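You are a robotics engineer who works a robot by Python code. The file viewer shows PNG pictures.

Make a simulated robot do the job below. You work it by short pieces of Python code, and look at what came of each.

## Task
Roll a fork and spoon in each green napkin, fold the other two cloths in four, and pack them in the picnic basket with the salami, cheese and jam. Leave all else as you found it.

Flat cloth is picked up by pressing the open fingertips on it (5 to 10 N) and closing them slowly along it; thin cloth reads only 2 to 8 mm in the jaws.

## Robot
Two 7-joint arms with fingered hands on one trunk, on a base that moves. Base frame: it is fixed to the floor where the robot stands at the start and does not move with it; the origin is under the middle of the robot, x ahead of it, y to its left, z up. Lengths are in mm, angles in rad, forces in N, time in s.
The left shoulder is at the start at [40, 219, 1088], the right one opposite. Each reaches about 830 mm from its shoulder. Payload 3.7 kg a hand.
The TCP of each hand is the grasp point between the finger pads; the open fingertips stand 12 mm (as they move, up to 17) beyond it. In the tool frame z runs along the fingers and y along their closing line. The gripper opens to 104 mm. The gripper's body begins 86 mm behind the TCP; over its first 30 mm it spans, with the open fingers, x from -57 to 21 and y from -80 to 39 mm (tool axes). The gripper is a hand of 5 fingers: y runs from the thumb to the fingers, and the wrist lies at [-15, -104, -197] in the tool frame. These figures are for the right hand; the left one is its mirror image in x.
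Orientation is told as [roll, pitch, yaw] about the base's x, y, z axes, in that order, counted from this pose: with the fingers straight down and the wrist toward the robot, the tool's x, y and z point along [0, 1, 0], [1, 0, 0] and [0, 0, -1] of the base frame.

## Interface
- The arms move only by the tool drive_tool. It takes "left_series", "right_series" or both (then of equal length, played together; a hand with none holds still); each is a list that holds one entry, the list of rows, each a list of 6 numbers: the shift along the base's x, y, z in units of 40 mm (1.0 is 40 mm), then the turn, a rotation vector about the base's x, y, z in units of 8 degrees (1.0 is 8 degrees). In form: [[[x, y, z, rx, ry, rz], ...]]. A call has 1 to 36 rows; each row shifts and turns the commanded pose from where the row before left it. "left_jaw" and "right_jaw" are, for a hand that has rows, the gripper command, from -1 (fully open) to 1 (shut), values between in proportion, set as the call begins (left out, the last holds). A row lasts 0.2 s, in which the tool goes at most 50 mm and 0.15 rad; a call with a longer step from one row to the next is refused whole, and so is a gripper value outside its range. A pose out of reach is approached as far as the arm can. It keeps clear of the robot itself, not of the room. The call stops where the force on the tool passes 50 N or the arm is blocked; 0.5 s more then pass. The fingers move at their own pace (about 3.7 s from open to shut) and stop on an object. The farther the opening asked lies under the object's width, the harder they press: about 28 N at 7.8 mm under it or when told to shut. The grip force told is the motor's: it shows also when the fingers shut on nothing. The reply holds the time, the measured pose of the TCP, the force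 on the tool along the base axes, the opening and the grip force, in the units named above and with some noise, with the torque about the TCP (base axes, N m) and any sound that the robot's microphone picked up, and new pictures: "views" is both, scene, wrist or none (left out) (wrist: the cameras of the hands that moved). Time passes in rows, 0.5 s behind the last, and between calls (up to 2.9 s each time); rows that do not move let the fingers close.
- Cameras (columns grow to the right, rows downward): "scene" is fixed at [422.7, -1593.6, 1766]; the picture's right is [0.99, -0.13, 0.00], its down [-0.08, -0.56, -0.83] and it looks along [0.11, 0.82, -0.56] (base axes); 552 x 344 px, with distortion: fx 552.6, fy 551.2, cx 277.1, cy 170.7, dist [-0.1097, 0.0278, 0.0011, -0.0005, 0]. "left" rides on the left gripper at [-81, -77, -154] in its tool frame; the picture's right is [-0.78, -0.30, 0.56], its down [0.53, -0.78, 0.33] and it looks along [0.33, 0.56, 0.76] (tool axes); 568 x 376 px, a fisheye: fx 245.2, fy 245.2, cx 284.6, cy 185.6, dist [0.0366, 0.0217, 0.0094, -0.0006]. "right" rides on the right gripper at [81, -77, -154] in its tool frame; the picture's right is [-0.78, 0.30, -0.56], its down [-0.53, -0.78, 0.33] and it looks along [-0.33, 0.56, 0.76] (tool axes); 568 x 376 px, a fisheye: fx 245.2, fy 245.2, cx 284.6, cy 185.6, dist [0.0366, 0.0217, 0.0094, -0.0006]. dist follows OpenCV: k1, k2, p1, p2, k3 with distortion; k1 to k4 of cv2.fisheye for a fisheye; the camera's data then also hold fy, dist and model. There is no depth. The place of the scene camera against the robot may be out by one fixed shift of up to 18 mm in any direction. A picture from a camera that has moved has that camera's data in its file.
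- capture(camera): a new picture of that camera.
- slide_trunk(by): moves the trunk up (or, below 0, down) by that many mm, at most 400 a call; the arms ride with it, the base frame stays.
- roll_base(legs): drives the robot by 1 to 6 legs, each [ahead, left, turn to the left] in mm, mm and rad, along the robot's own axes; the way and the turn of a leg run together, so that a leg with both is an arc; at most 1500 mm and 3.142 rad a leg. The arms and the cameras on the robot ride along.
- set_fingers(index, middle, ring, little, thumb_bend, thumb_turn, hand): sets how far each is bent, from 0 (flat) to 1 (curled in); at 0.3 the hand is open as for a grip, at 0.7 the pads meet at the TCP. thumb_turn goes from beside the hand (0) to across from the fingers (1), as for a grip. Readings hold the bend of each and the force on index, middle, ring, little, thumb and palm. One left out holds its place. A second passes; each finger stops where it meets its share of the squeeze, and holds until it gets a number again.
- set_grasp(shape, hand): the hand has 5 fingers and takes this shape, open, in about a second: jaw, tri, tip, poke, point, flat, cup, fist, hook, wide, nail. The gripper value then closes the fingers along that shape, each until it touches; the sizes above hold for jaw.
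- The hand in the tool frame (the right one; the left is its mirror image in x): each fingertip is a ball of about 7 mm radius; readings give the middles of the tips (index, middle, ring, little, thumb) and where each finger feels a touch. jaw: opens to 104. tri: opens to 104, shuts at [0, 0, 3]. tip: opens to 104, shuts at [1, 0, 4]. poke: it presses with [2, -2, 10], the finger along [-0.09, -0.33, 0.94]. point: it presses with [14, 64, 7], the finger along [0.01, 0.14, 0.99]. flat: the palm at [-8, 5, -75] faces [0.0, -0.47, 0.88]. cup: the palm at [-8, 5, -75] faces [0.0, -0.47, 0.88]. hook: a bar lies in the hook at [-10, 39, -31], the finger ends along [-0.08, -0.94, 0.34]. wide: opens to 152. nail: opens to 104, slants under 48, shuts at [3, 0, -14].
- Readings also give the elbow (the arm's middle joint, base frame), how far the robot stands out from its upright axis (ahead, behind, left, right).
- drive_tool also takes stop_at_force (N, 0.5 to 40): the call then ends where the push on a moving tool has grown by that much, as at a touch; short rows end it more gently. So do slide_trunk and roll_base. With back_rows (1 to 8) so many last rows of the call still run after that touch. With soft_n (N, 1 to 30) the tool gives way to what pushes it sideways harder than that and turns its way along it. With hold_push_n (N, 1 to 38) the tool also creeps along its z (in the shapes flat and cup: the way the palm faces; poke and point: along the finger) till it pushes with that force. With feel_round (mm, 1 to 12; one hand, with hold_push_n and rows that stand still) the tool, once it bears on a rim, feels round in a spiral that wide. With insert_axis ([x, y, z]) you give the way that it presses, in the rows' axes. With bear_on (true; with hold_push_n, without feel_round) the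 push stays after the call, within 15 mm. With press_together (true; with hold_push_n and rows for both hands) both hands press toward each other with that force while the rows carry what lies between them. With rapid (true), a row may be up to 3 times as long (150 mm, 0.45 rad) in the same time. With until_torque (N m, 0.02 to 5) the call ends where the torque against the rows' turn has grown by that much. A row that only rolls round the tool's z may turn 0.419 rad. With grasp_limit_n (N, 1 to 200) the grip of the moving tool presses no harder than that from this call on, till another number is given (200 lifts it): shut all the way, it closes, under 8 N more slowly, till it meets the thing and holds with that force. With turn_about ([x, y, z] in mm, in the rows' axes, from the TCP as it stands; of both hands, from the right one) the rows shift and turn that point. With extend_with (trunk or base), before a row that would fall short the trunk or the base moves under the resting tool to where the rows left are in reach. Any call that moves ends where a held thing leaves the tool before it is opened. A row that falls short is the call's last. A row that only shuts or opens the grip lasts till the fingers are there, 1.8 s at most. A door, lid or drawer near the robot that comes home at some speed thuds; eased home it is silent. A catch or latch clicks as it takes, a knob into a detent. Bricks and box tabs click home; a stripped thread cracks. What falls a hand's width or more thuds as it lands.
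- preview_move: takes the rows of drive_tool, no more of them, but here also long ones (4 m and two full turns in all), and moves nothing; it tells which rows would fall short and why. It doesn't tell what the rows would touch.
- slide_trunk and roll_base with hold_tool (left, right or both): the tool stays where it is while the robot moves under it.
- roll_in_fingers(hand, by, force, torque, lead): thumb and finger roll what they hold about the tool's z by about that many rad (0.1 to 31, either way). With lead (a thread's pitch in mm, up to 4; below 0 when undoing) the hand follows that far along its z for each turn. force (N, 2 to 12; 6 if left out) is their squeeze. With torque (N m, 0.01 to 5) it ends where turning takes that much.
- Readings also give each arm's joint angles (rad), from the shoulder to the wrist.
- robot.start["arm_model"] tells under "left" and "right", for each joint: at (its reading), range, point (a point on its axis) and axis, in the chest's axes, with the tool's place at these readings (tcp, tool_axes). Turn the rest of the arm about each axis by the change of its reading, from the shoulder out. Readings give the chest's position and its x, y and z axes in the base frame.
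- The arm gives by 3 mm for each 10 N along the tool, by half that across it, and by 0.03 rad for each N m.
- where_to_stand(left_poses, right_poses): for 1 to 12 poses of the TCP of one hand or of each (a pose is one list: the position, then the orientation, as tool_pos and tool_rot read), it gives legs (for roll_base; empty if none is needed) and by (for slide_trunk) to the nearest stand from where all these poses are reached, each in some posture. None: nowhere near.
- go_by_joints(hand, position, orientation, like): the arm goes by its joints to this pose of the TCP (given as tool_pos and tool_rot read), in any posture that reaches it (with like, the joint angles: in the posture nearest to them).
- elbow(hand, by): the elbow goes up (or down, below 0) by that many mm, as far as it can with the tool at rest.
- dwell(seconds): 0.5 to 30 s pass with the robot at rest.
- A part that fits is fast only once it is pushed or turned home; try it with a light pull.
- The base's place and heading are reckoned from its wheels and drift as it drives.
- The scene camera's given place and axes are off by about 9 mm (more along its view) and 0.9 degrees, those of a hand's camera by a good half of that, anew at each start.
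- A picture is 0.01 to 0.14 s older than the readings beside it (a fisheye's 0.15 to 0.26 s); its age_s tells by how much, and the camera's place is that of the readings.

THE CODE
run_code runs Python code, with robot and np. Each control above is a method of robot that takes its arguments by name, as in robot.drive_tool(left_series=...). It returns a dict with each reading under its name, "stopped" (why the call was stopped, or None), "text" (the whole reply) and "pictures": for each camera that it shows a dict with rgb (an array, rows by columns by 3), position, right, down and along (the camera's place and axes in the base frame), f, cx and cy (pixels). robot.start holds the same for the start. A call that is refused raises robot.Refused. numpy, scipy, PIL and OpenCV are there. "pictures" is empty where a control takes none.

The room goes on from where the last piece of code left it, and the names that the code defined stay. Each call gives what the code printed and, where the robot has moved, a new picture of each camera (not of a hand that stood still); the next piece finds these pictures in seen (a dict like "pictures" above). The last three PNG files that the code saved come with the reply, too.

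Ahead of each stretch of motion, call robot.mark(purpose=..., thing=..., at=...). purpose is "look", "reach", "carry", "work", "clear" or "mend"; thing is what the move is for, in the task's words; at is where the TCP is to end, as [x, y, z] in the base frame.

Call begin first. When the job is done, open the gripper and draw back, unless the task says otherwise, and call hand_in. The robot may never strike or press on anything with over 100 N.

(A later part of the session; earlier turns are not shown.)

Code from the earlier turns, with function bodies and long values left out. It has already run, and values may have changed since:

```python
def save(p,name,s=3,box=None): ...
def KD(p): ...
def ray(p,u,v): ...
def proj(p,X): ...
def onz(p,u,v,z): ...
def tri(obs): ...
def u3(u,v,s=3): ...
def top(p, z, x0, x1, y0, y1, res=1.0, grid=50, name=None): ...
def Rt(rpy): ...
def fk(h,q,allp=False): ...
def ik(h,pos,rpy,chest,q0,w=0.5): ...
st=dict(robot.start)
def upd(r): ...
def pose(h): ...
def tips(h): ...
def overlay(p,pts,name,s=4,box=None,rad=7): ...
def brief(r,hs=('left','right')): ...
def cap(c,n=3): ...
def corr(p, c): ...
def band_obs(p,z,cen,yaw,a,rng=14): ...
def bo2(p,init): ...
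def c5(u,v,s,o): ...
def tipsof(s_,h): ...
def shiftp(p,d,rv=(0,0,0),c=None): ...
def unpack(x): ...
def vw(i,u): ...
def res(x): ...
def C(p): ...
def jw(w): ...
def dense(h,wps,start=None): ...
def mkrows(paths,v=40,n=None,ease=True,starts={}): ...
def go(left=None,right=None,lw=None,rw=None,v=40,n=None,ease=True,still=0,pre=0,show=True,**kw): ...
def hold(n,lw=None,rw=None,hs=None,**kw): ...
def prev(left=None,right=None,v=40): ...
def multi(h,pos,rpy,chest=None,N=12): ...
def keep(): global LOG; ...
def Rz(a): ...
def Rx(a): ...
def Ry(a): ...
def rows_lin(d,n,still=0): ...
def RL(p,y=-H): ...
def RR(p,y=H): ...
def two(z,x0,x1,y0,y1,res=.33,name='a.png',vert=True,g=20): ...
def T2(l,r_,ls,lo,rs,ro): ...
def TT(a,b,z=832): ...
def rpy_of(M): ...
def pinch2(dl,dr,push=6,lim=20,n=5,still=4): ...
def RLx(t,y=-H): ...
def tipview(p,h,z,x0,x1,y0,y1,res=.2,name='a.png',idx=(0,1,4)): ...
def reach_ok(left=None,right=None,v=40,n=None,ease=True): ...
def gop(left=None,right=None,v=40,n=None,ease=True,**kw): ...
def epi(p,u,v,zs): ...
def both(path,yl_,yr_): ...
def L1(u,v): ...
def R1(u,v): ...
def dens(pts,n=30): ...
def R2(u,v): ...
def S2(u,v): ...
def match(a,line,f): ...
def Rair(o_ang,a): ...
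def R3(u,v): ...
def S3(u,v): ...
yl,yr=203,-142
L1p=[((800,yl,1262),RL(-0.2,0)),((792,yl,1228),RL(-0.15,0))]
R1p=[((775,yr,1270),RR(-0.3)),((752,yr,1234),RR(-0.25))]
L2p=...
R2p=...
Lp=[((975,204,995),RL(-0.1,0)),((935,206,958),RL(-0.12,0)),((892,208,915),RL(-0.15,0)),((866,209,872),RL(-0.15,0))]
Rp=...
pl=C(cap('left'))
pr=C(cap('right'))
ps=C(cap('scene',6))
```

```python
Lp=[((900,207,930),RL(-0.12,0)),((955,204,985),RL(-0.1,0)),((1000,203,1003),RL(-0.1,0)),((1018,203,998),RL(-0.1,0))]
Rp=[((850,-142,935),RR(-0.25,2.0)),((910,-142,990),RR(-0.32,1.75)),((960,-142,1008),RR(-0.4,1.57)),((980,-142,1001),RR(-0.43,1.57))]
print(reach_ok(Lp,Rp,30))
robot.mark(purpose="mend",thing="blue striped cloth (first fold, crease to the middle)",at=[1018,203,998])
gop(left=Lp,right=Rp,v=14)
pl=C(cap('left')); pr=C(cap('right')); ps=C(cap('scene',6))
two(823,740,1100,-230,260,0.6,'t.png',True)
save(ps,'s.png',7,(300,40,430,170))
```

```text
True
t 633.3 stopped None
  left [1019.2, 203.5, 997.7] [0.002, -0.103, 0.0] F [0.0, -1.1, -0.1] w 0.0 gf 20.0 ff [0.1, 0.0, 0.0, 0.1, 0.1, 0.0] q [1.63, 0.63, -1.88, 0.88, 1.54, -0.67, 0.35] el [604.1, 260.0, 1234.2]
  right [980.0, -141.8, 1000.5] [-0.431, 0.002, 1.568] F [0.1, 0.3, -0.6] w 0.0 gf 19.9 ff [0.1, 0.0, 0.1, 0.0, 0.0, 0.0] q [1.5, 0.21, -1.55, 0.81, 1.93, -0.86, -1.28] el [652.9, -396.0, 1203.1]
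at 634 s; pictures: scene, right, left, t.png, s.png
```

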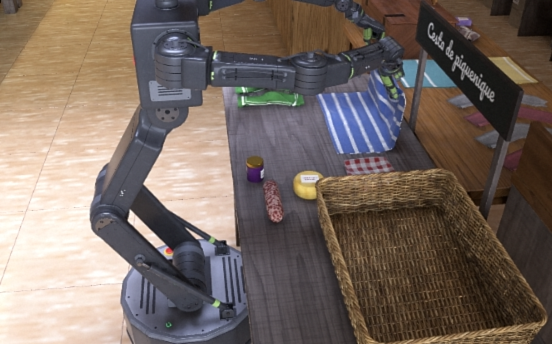

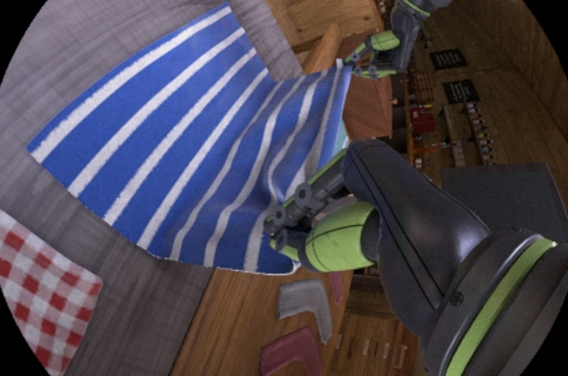

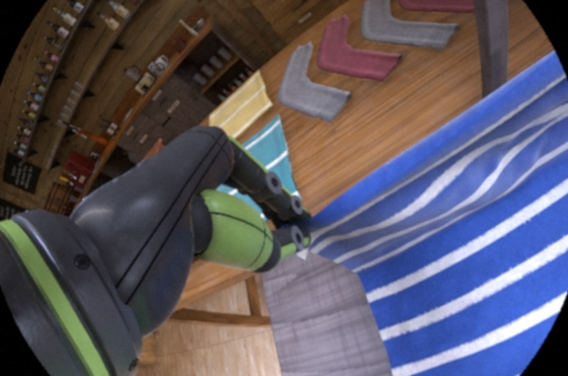

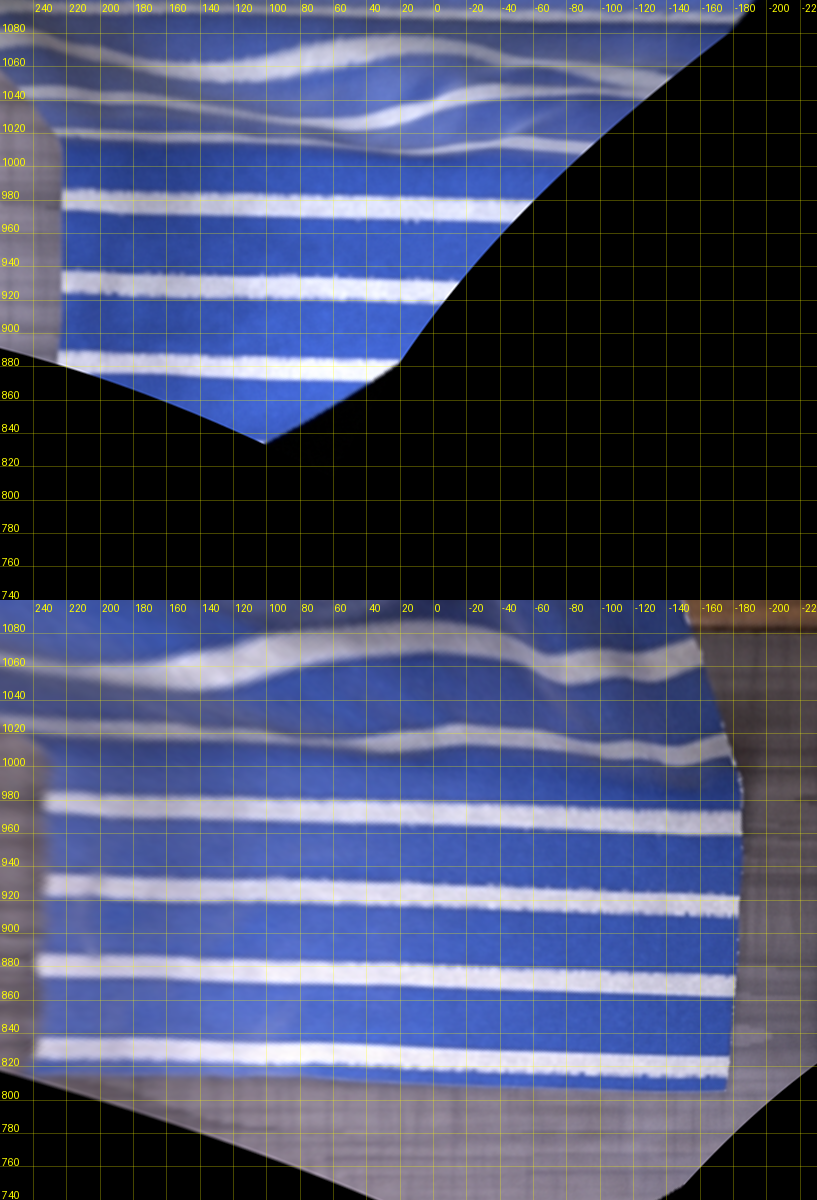

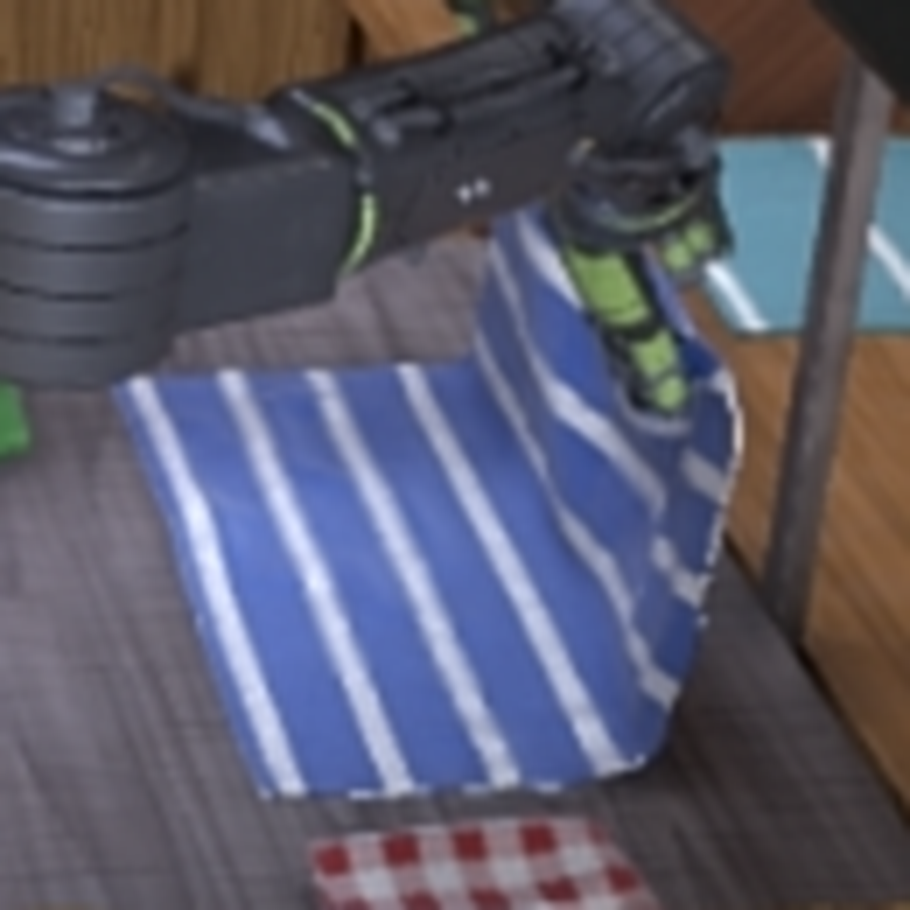

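```python
Lp=[((1018,203,989),RL(-0.1,0)),((990,204,984),RL(-0.1,0)),((945,206,960),RL(-0.12,0)),((900,208,918),RL(-0.15,0)),((870,209,872),RL(-0.15,0))]
Rp=[((981,-142,982),RR(-0.43,1.57)),((950,-142,986),RR(-0.38,1.62)),((902,-142,966),RR(-0.32,1.75)),((852,-142,922),RR(-0.26,1.9)),((820,-142,874),RR(-0.2,2.0))]
print(reach_ok(Lp,Rp,30))
robot.mark(purpose="work",thing="blue striped cloth (first fold)",at=[870,209,872])
gop(left=Lp,right=Rp,v=13)
pl=C(cap('left')); pr=C(cap('right')); ps=C(cap('scene',6))
two(823,740,1060,-230,260,0.6,'t.png',True)
save(pr,'r.png',4,(170,150,400,376)); save(ps,'s.png',9,(310,85,410,170))
```

```text
True
t 638.1 stopped None
  left [869.3, 209.3, 872.5] [0.0, -0.149, 0.003] F [0.1, -0.7, 0.1] w 0.0 gf 20.0 ff [0.0, 0.0, 0.0, 0.1, 0.0, 0.1] q [1.45, 1.03, -1.97, 1.61, 0.6, -0.56, 1.26] el [510.9, 352.0, 1196.0]
  right [819.1, -141.8, 874.4] [-0.176, 0.082, 1.992] F [0.0, -0.1, -0.1] w 0.0 gf 19.7 ff [0.0, 0.0, 0.0, 0.0, 0.0, 0.1] q [1.33, 0.35, -1.65, 1.19, 1.94, -1.0, -1.4] el [636.0, -438.1, 1150.0]
at 638 s; pictures: scene, right, left, t.png, r.png, s.png
```

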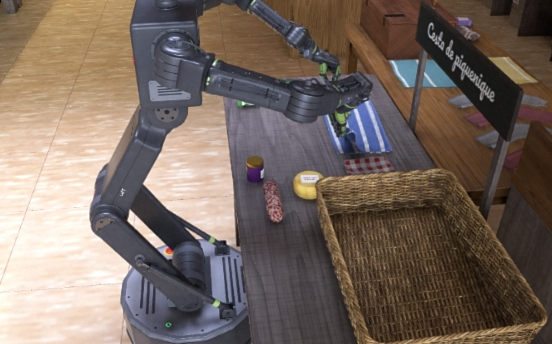

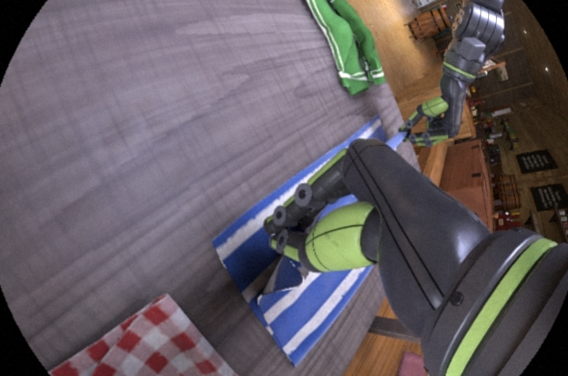

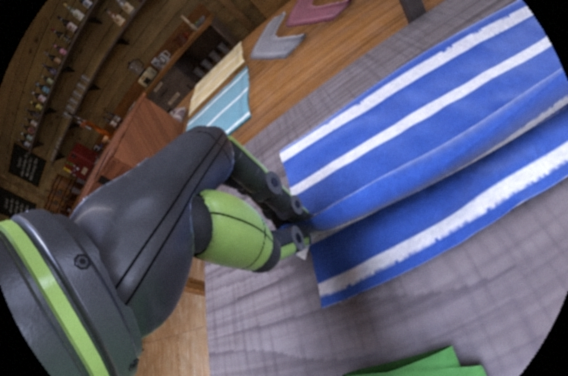

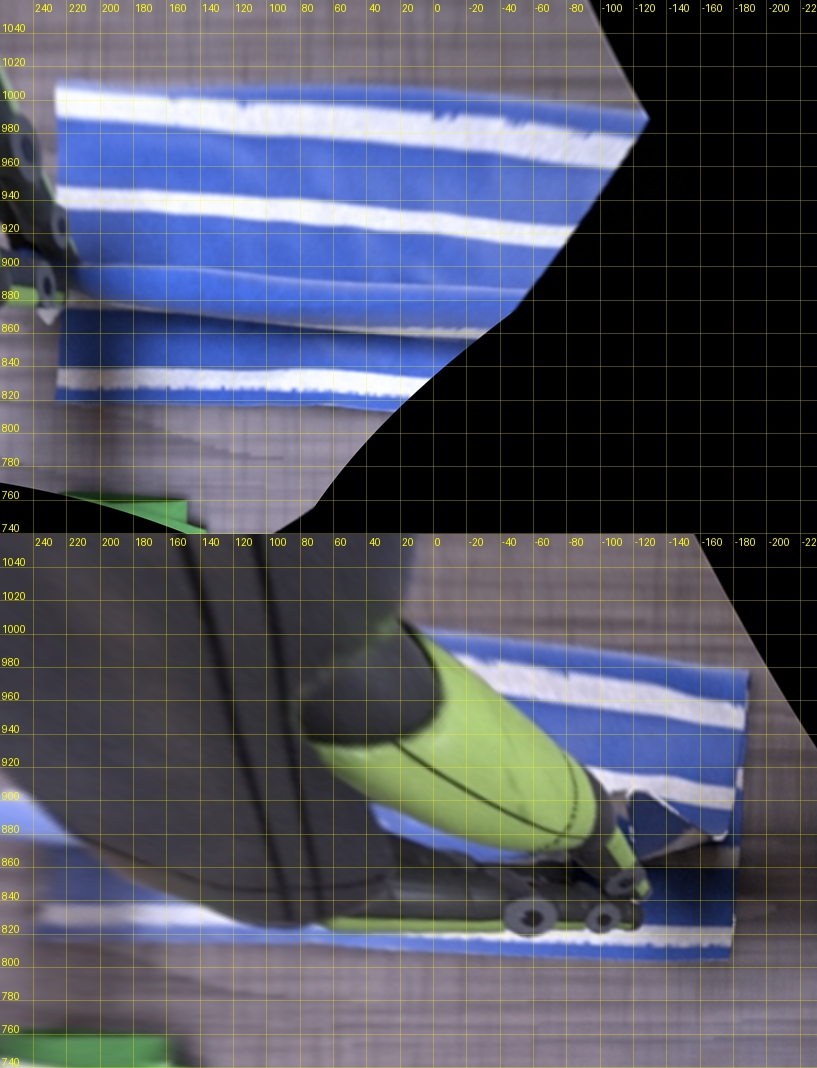

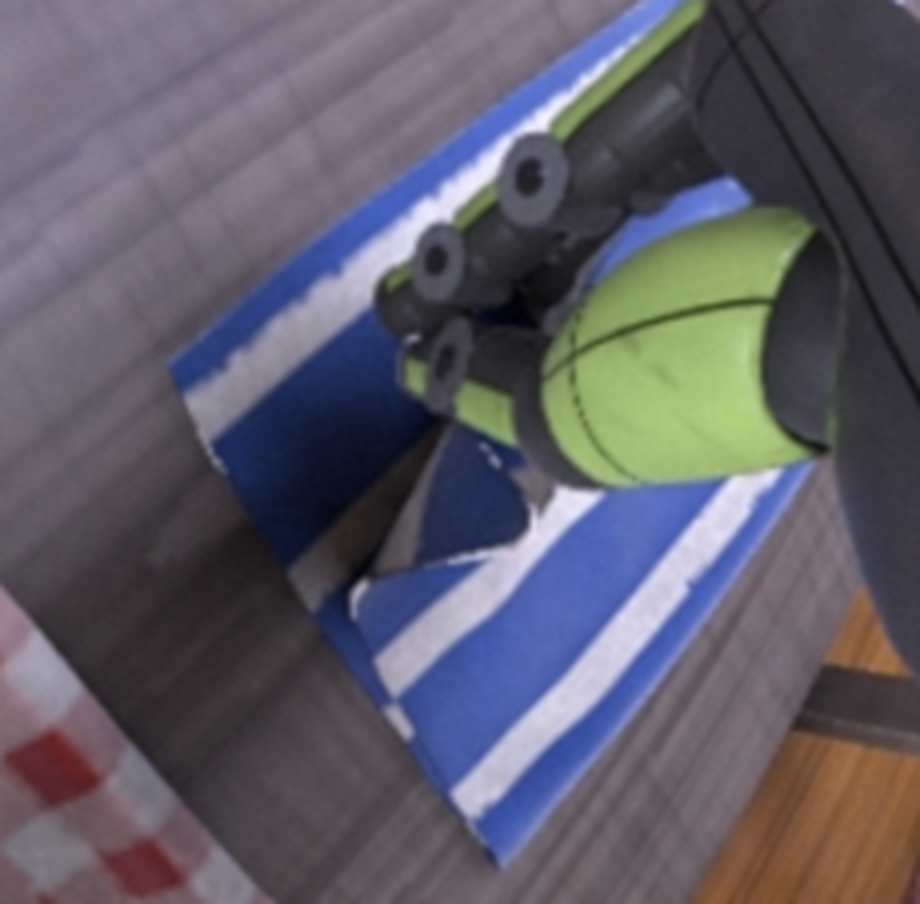

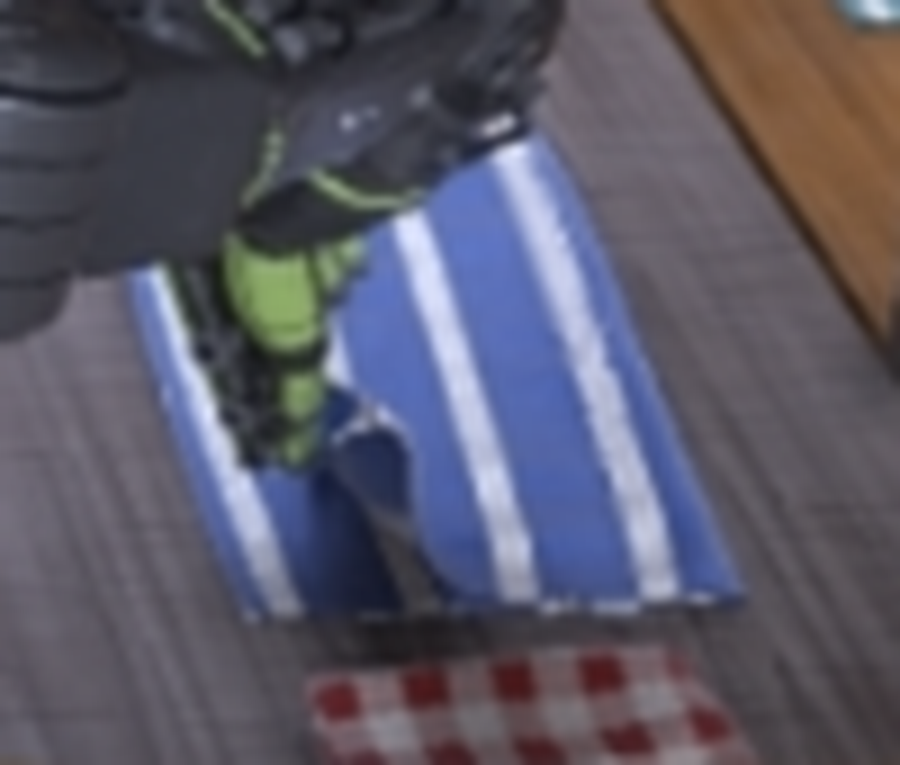

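```python
Lp=[((915,207,930),RL(-0.12,0)),((965,204,982),RL(-0.1,0)),((1003,203,1001),RL(-0.1,0)),((1020,203,996),RL(-0.1,0))]
Rp=[((865,-142,935),RR(-0.25,1.85)),((920,-142,987),RR(-0.32,1.7)),((963,-142,1006),RR(-0.4,1.57)),((982,-142,999),RR(-0.43,1.57))]
robot.mark(purpose="mend",thing="blue striped cloth (first fold, crease to the middle)",at=[872,209,858])
gop(left=Lp,right=Rp,v=16)
Lp=[((1005,203,980),RL(-0.1,0)),((950,206,930),RL(-0.12,0)),((905,208,887),RL(-0.15,0)),((878,209,862),RL(-0.15,0))]
Rp=[((967,-142,982),RR(-0.42,1.57)),((908,-142,930),RR(-0.32,1.75)),((862,-142,887),RR(-0.26,1.95)),((836,-143,862),RR(-0.2,2.1))]
gop(left=Lp,right=Rp,v=13)
pl=C(cap('left')); pr=C(cap('right')); ps=C(cap('scene',6))
two(823,740,1060,-230,260,0.6,'t.png',True)
save(pr,'r.png',4,(170,150,400,376)); save(ps,'s.png',9,(310,85,410,170))
```

```text
t 642.7 stopped None
  left [1020.4, 203.1, 994.9] [-0.002, -0.096, -0.002] F [-0.1, -1.2, -0.2] w 0.0 gf 19.9 ff [0.0, 0.0, 0.1, 0.0, 0.0, 0.1] q [1.62, 0.61, -1.88, 0.85, 1.57, -0.67, 0.33] el [606.1, 257.0, 1234.0]
  right [982.6, -142.7, 999.2] [-0.435, 0.0, 1.569] F [0.1, 0.3, -0.8] w 0.0 gf 20.1 ff [0.1, 0.0, 0.0, 0.0, 0.1, 0.1] q [1.49, 0.2, -1.53, 0.78, 1.92, -0.87, -1.3] el [653.0, -392.8, 1200.9]
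t 647.3 stopped None
  left [877.3, 209.3, 862.2] [0.004, -0.15, 0.002] F [-0.2, -1.0, 0.0] w 0.0 gf 19.6 ff [0.0, 0.0, 0.0, 0.1, 0.0, 0.1] q [1.44, 1.0, -1.98, 1.56, 0.58, -0.53, 1.28] el [520.1, 346.0, 1192.0]
  right [835.5, -142.6, 861.9] [-0.171, 0.096, 2.089] F [-0.2, 0.1, -0.1] w 0.0 gf 19.9 ff [0.0, 0.0, 0.0, 0.0, 0.1, 0.0] q [1.31, 0.26, -1.63, 1.0, 1.98, -1.09, -1.59] el [640.1, -410.9, 1143.2]
at 648 s; pictures: scene, right, left, t.png, r.png, s.png
```

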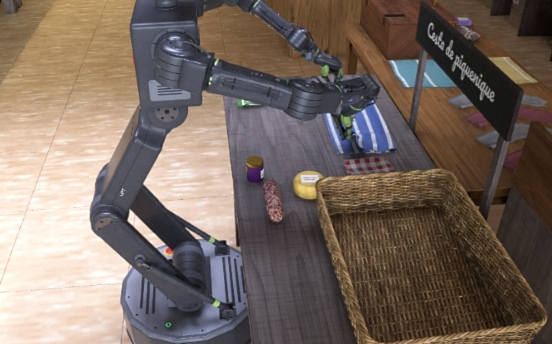

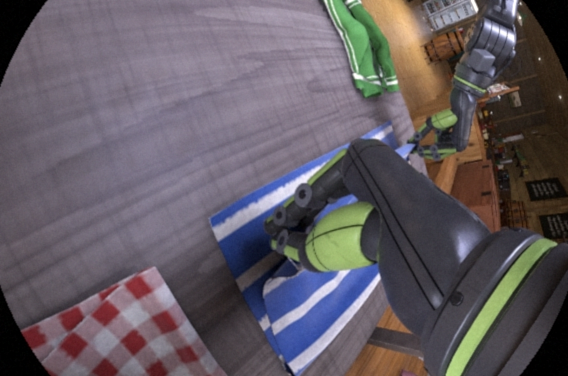

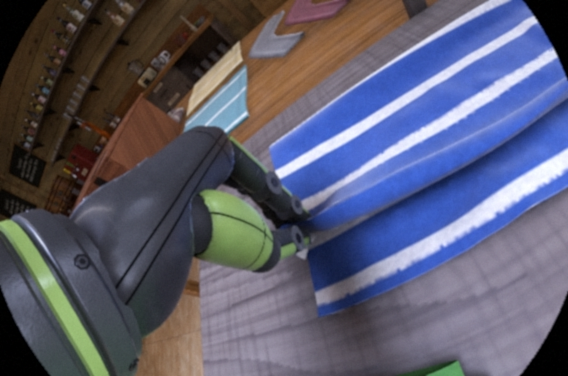

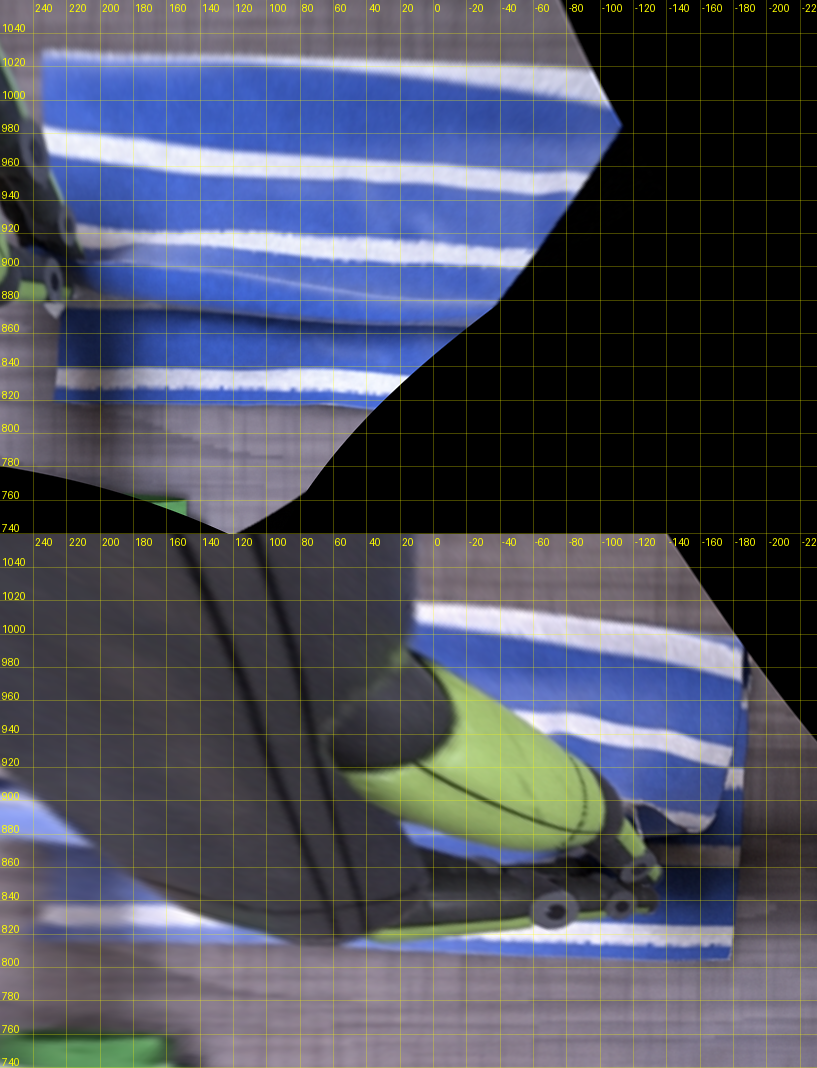

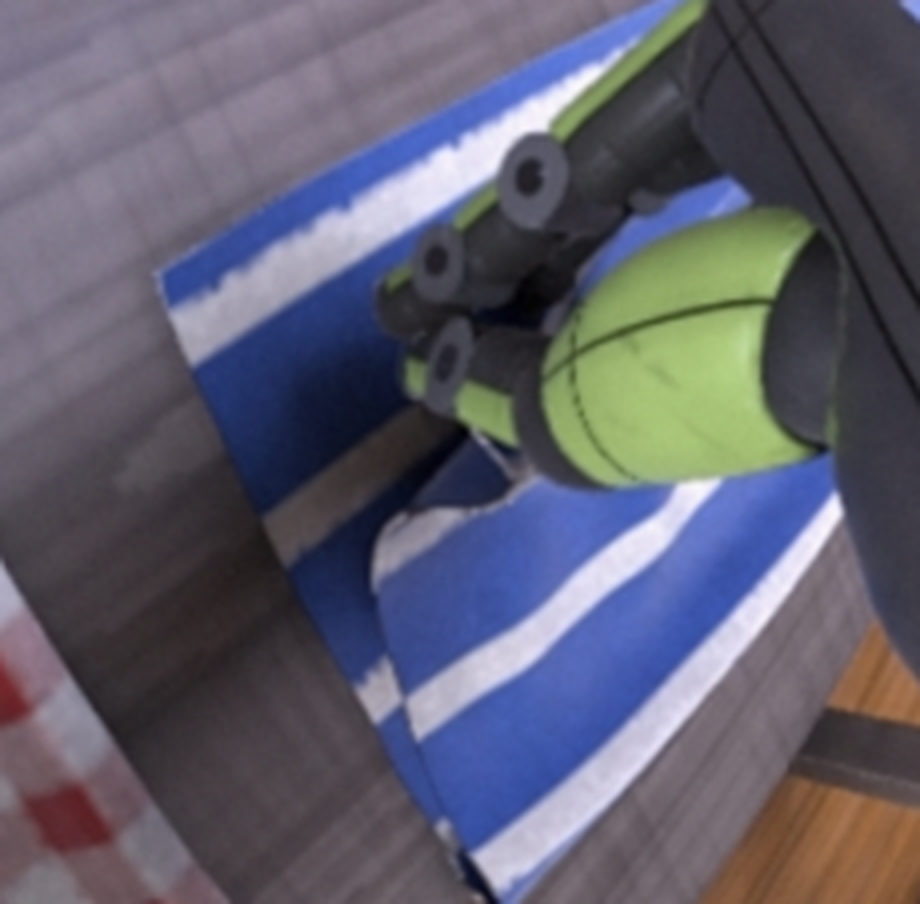

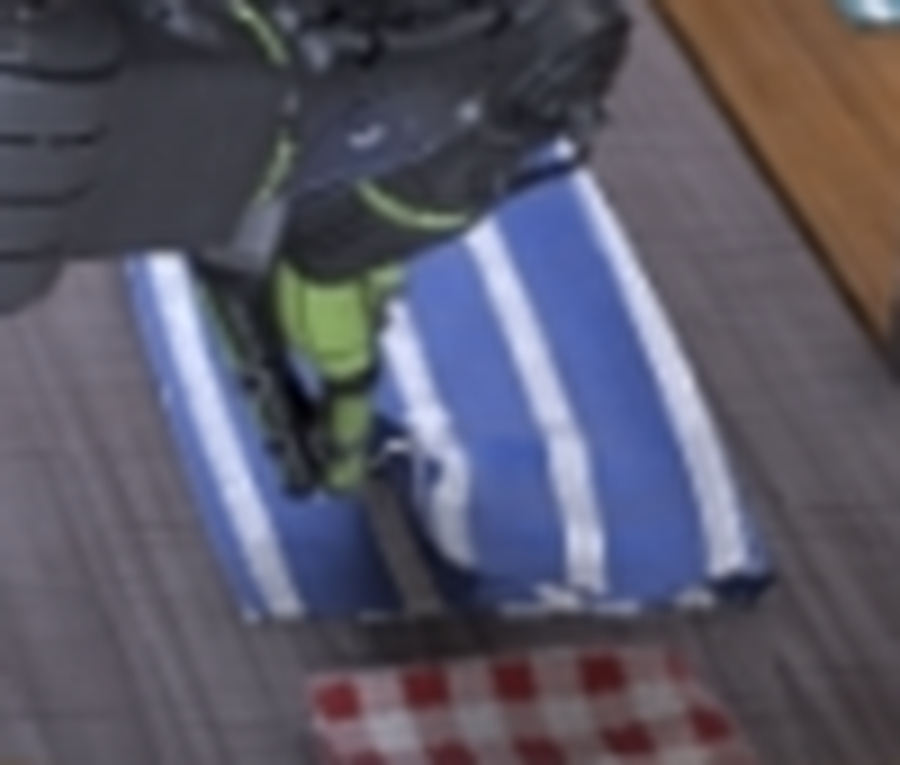

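```python
robot.mark(purpose="work",thing="blue striped cloth (set corners down)",at=[810,-146,843])
gop(left=[((876,203,872),RL(0.0,0)),((876,198,874),RL(0.15,0))],right=[((820,-145,858),RR(-0.2,2.2)),((808,-147,843),RR(-0.2,2.25))],n=8)
hold(4,rw=26,hs=['right'])
pl=C(cap('left')); pr=C(cap('right')); ps=C(cap('scene',6))
save(pl,'l.png',3,(250,0,568,330)); save(pr,'r.png',4,(170,150,400,376)); save(ps,'s.png',9,(310,85,410,170))
```

```text
t 649.7 stopped None
  left [876.2, 198.2, 874.4] [-0.002, 0.154, 0.002] F [0.1, -0.2, -0.2] w 0.0 gf 19.7 ff [0.0, 0.1, 0.1, 0.0, 0.1, 0.1] q [1.62, 0.84, -2.12, 1.37, 1.35, -0.66, 0.72] el [561.2, 313.9, 1225.2]
  right [807.7, -147.1, 843.6] [-0.152, 0.124, 2.239] F [0.0, 0.0, -0.1] w 0.0 gf 20.2 ff [0.1, 0.1, 0.0, 0.0, 0.0, 0.0] q [1.28, 0.27, -1.65, 1.07, 1.95, -1.13, -1.66] el [636.9, -415.1, 1136.2]
t 651.3 stopped None
  right [807.7, -147.1, 843.7] [-0.153, 0.124, 2.239] F [0.0, 0.0, 0.0] w 27.2 gf 0.0 ff [0.0, 0.0, 0.0, 0.0, 0.1, 0.1] q [1.28, 0.27, -1.65, 1.07, 1.95, -1.13, -1.66] el [636.9, -415.1, 1136.2]
at 651 s; pictures: scene, right, left, l.png, r.png, s.png
```

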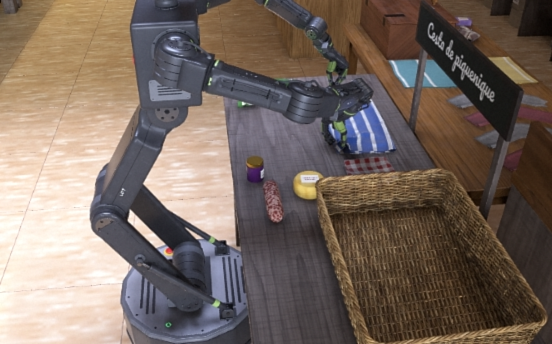

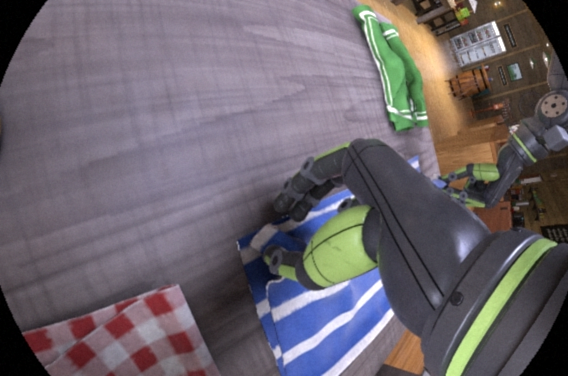

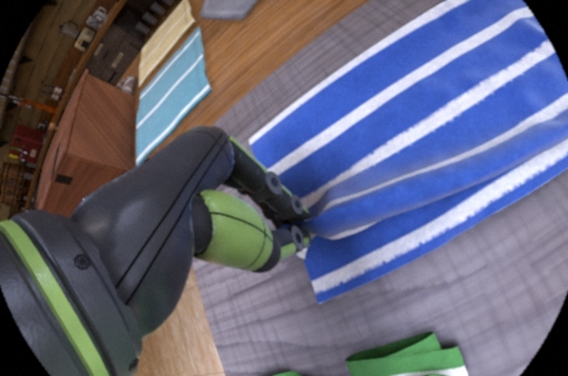

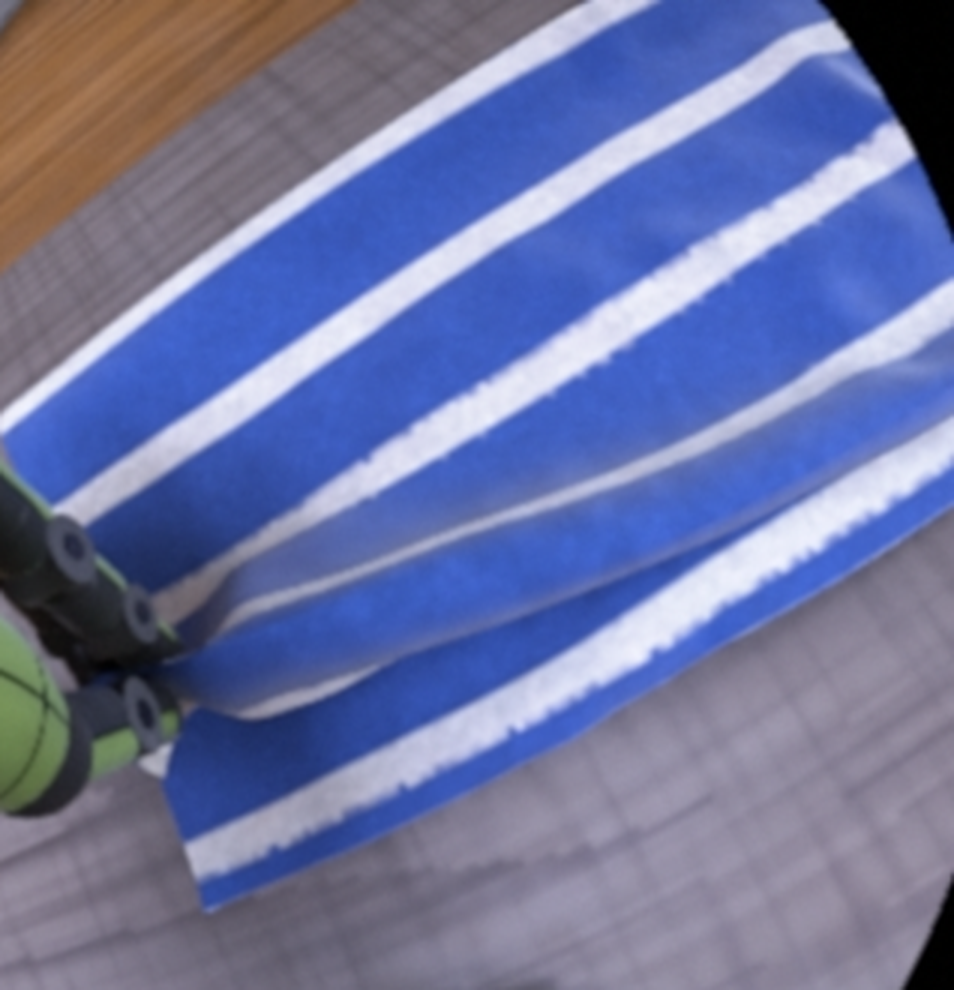

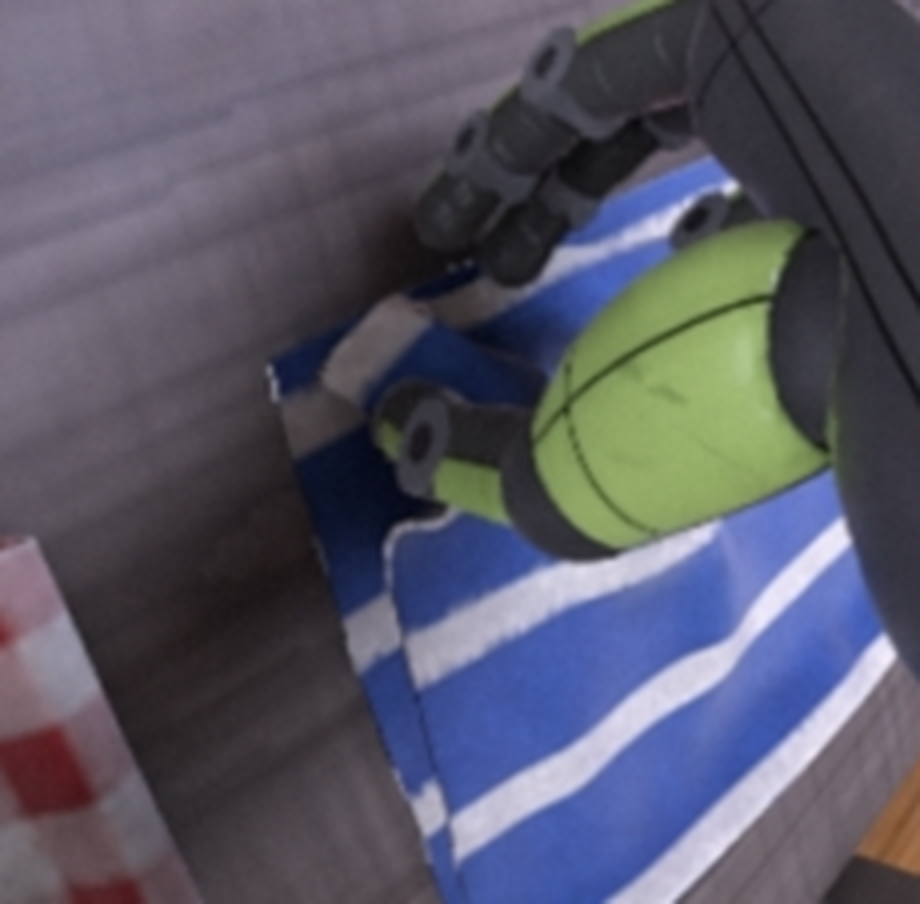

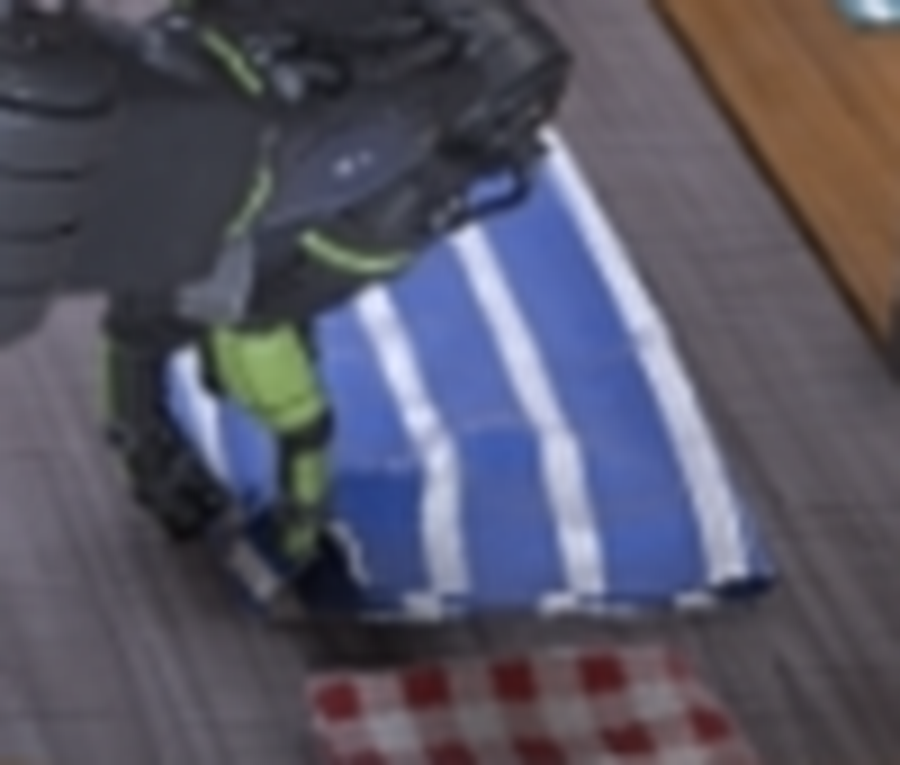

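```python
robot.mark(purpose="work",thing="blue striped cloth (set left corner down)",at=[858,210,862])
gop(left=[((868,206,878),RL(0.25,0)),((860,211,866),RL(0.3,0))],right=[((803,-150,880),RR(-0.2,2.2)),((790,-130,930),RR(-0.15,1.7))],n=12)
pl=C(cap('left')); pr=C(cap('right')); ps=C(cap('scene',6))
save(pl,'l.png',3,(250,0,568,330)); save(pr,'r.png',2); two(823,740,1060,-230,260,0.6,'t.png',True)
```

```text
t 654.0 stopped None
  left [859.8, 211.0, 866.2] [0.0, 0.297, 0.0] F [0.1, -0.2, 0.0] w 0.0 gf 19.8 ff [0.1, 0.0, 0.1, 0.1, 0.0, 0.1] q [1.59, 0.82, -2.09, 1.27, 1.55, -0.78, 0.52] el [565.1, 309.2, 1220.1]
  right [790.2, -129.9, 929.6] [-0.153, 0.019, 1.703] F [-0.2, 0.1, -0.2] w 27.2 gf 0.0 ff [0.0, 0.0, 0.0, 0.0, 0.1, 0.0] q [1.46, 0.47, -1.71, 1.52, 1.82, -0.81, -0.86] el [629.1, -475.1, 1189.1]
at 654 s; pictures: scene, right, left, l.png, r.png, t.png
```

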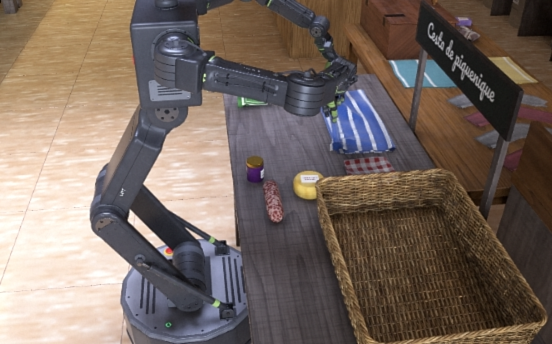

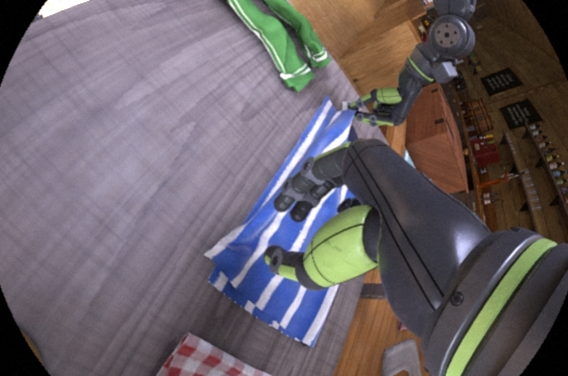

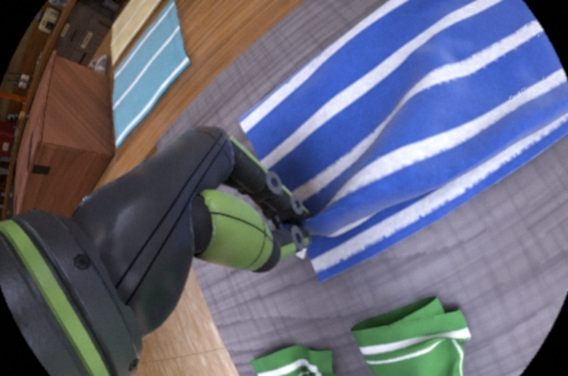

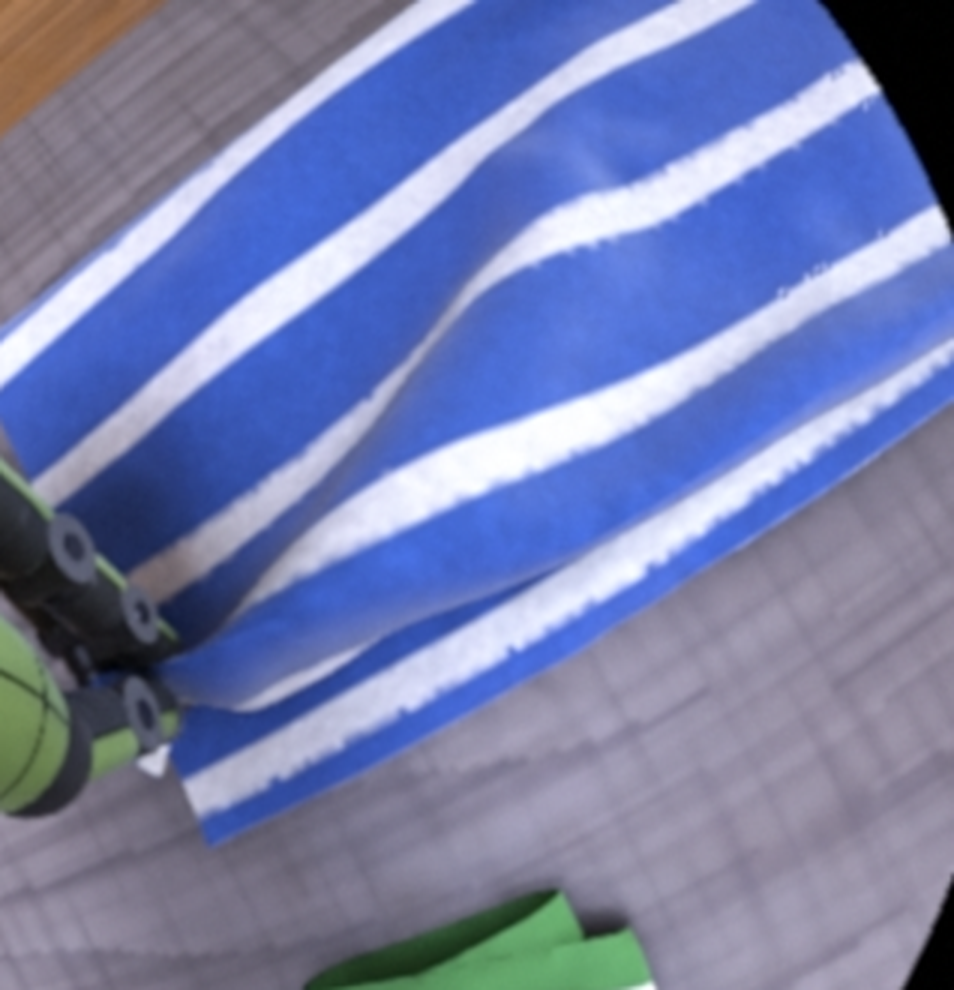

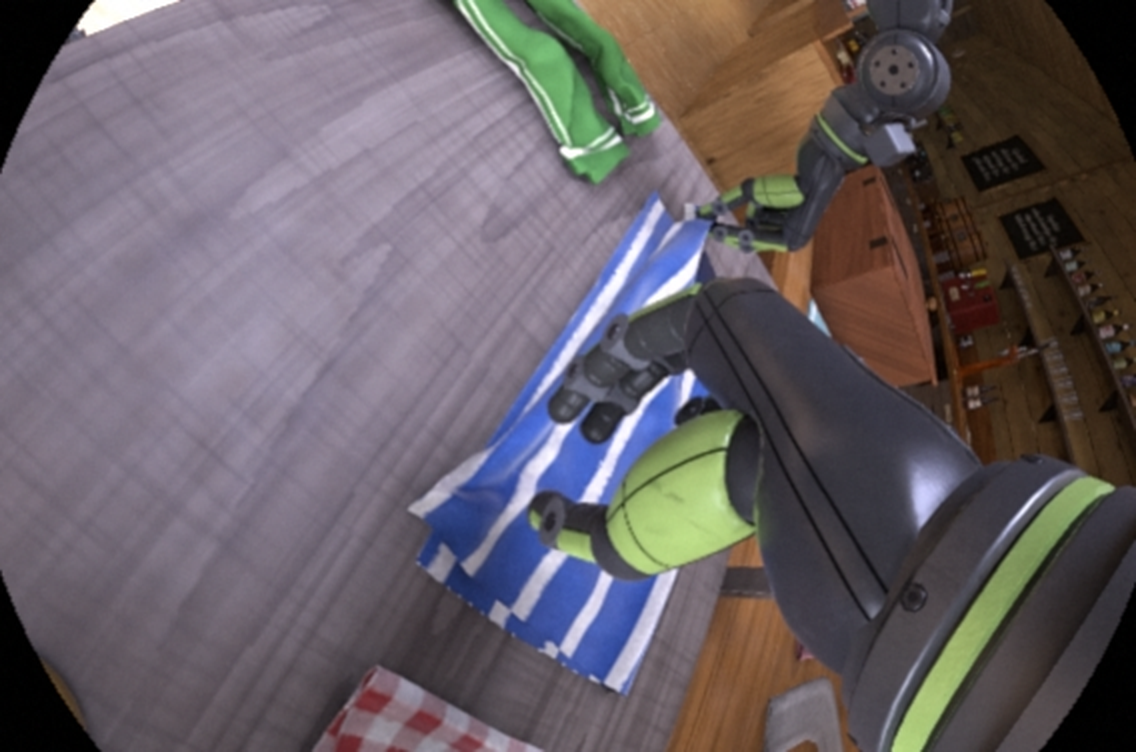

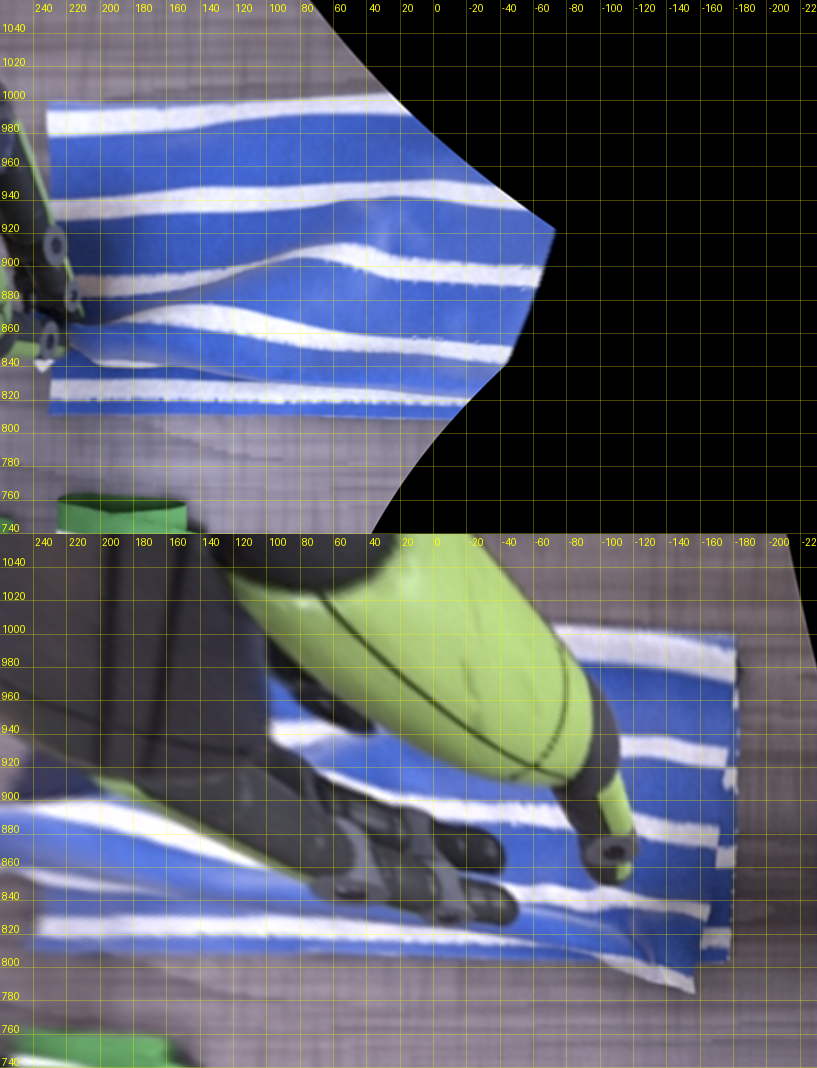

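```python
robot.mark(purpose="work",thing="blue striped cloth (set left corner down)",at=[843,210,846])
gop(left=[((850,211,855),RL(0.2,0)),((842,210,846),RL(0.05,0))],n=6)
robot.mark(purpose="clear",thing="blue striped cloth",at=[860,170,940])
hold(4,lw=34,hs=['left'])
gop(left=[((840,211,880),RL(0.05,0)),((850,185,945),RL(-0.05,-0.5))],n=9,lw=40)
pl=C(cap('left')); pr=C(cap('right')); ps=C(cap('scene',6))
save(pl,'l.png',2); two(823,740,1060,-230,260,0.6,'t.png',True)
```

```text
t 655.6 stopped None
  left [841.6, 210.1, 846.2] [-0.004, 0.054, 0.0] F [0.3, -0.3, -0.1] w 0.0 gf 19.9 ff [0.1, 0.0, 0.0, 0.0, 0.1, 0.1] q [1.54, 0.97, -2.12, 1.55, 0.96, -0.57, 1.02] el [527.1, 342.0, 1209.0]
t 657.2 stopped None
  left [841.8, 209.8, 846.3] [-0.004, 0.054, -0.002] F [0.1, -0.2, -0.1] w 35.2 gf 0.1 ff [0.1, 0.0, 0.0, 0.0, 0.0, 0.0] q [1.54, 0.97, -2.12, 1.55, 0.97, -0.57, 1.02] el [527.1, 342.0, 1209.0]
t 659.4 stopped None
  left [851.0, 184.9, 945.2] [0.026, -0.052, -0.501] F [0.1, -0.5, -0.3] w 40.0 gf 0.1 ff [0.0, 0.0, 0.1, 0.0, 0.0, 0.1] q [1.71, 1.08, -2.05, 1.61, 1.59, -0.52, 0.01] el [499.8, 360.2, 1239.1]
at 659 s; pictures: scene, left, l.png, t.png
```

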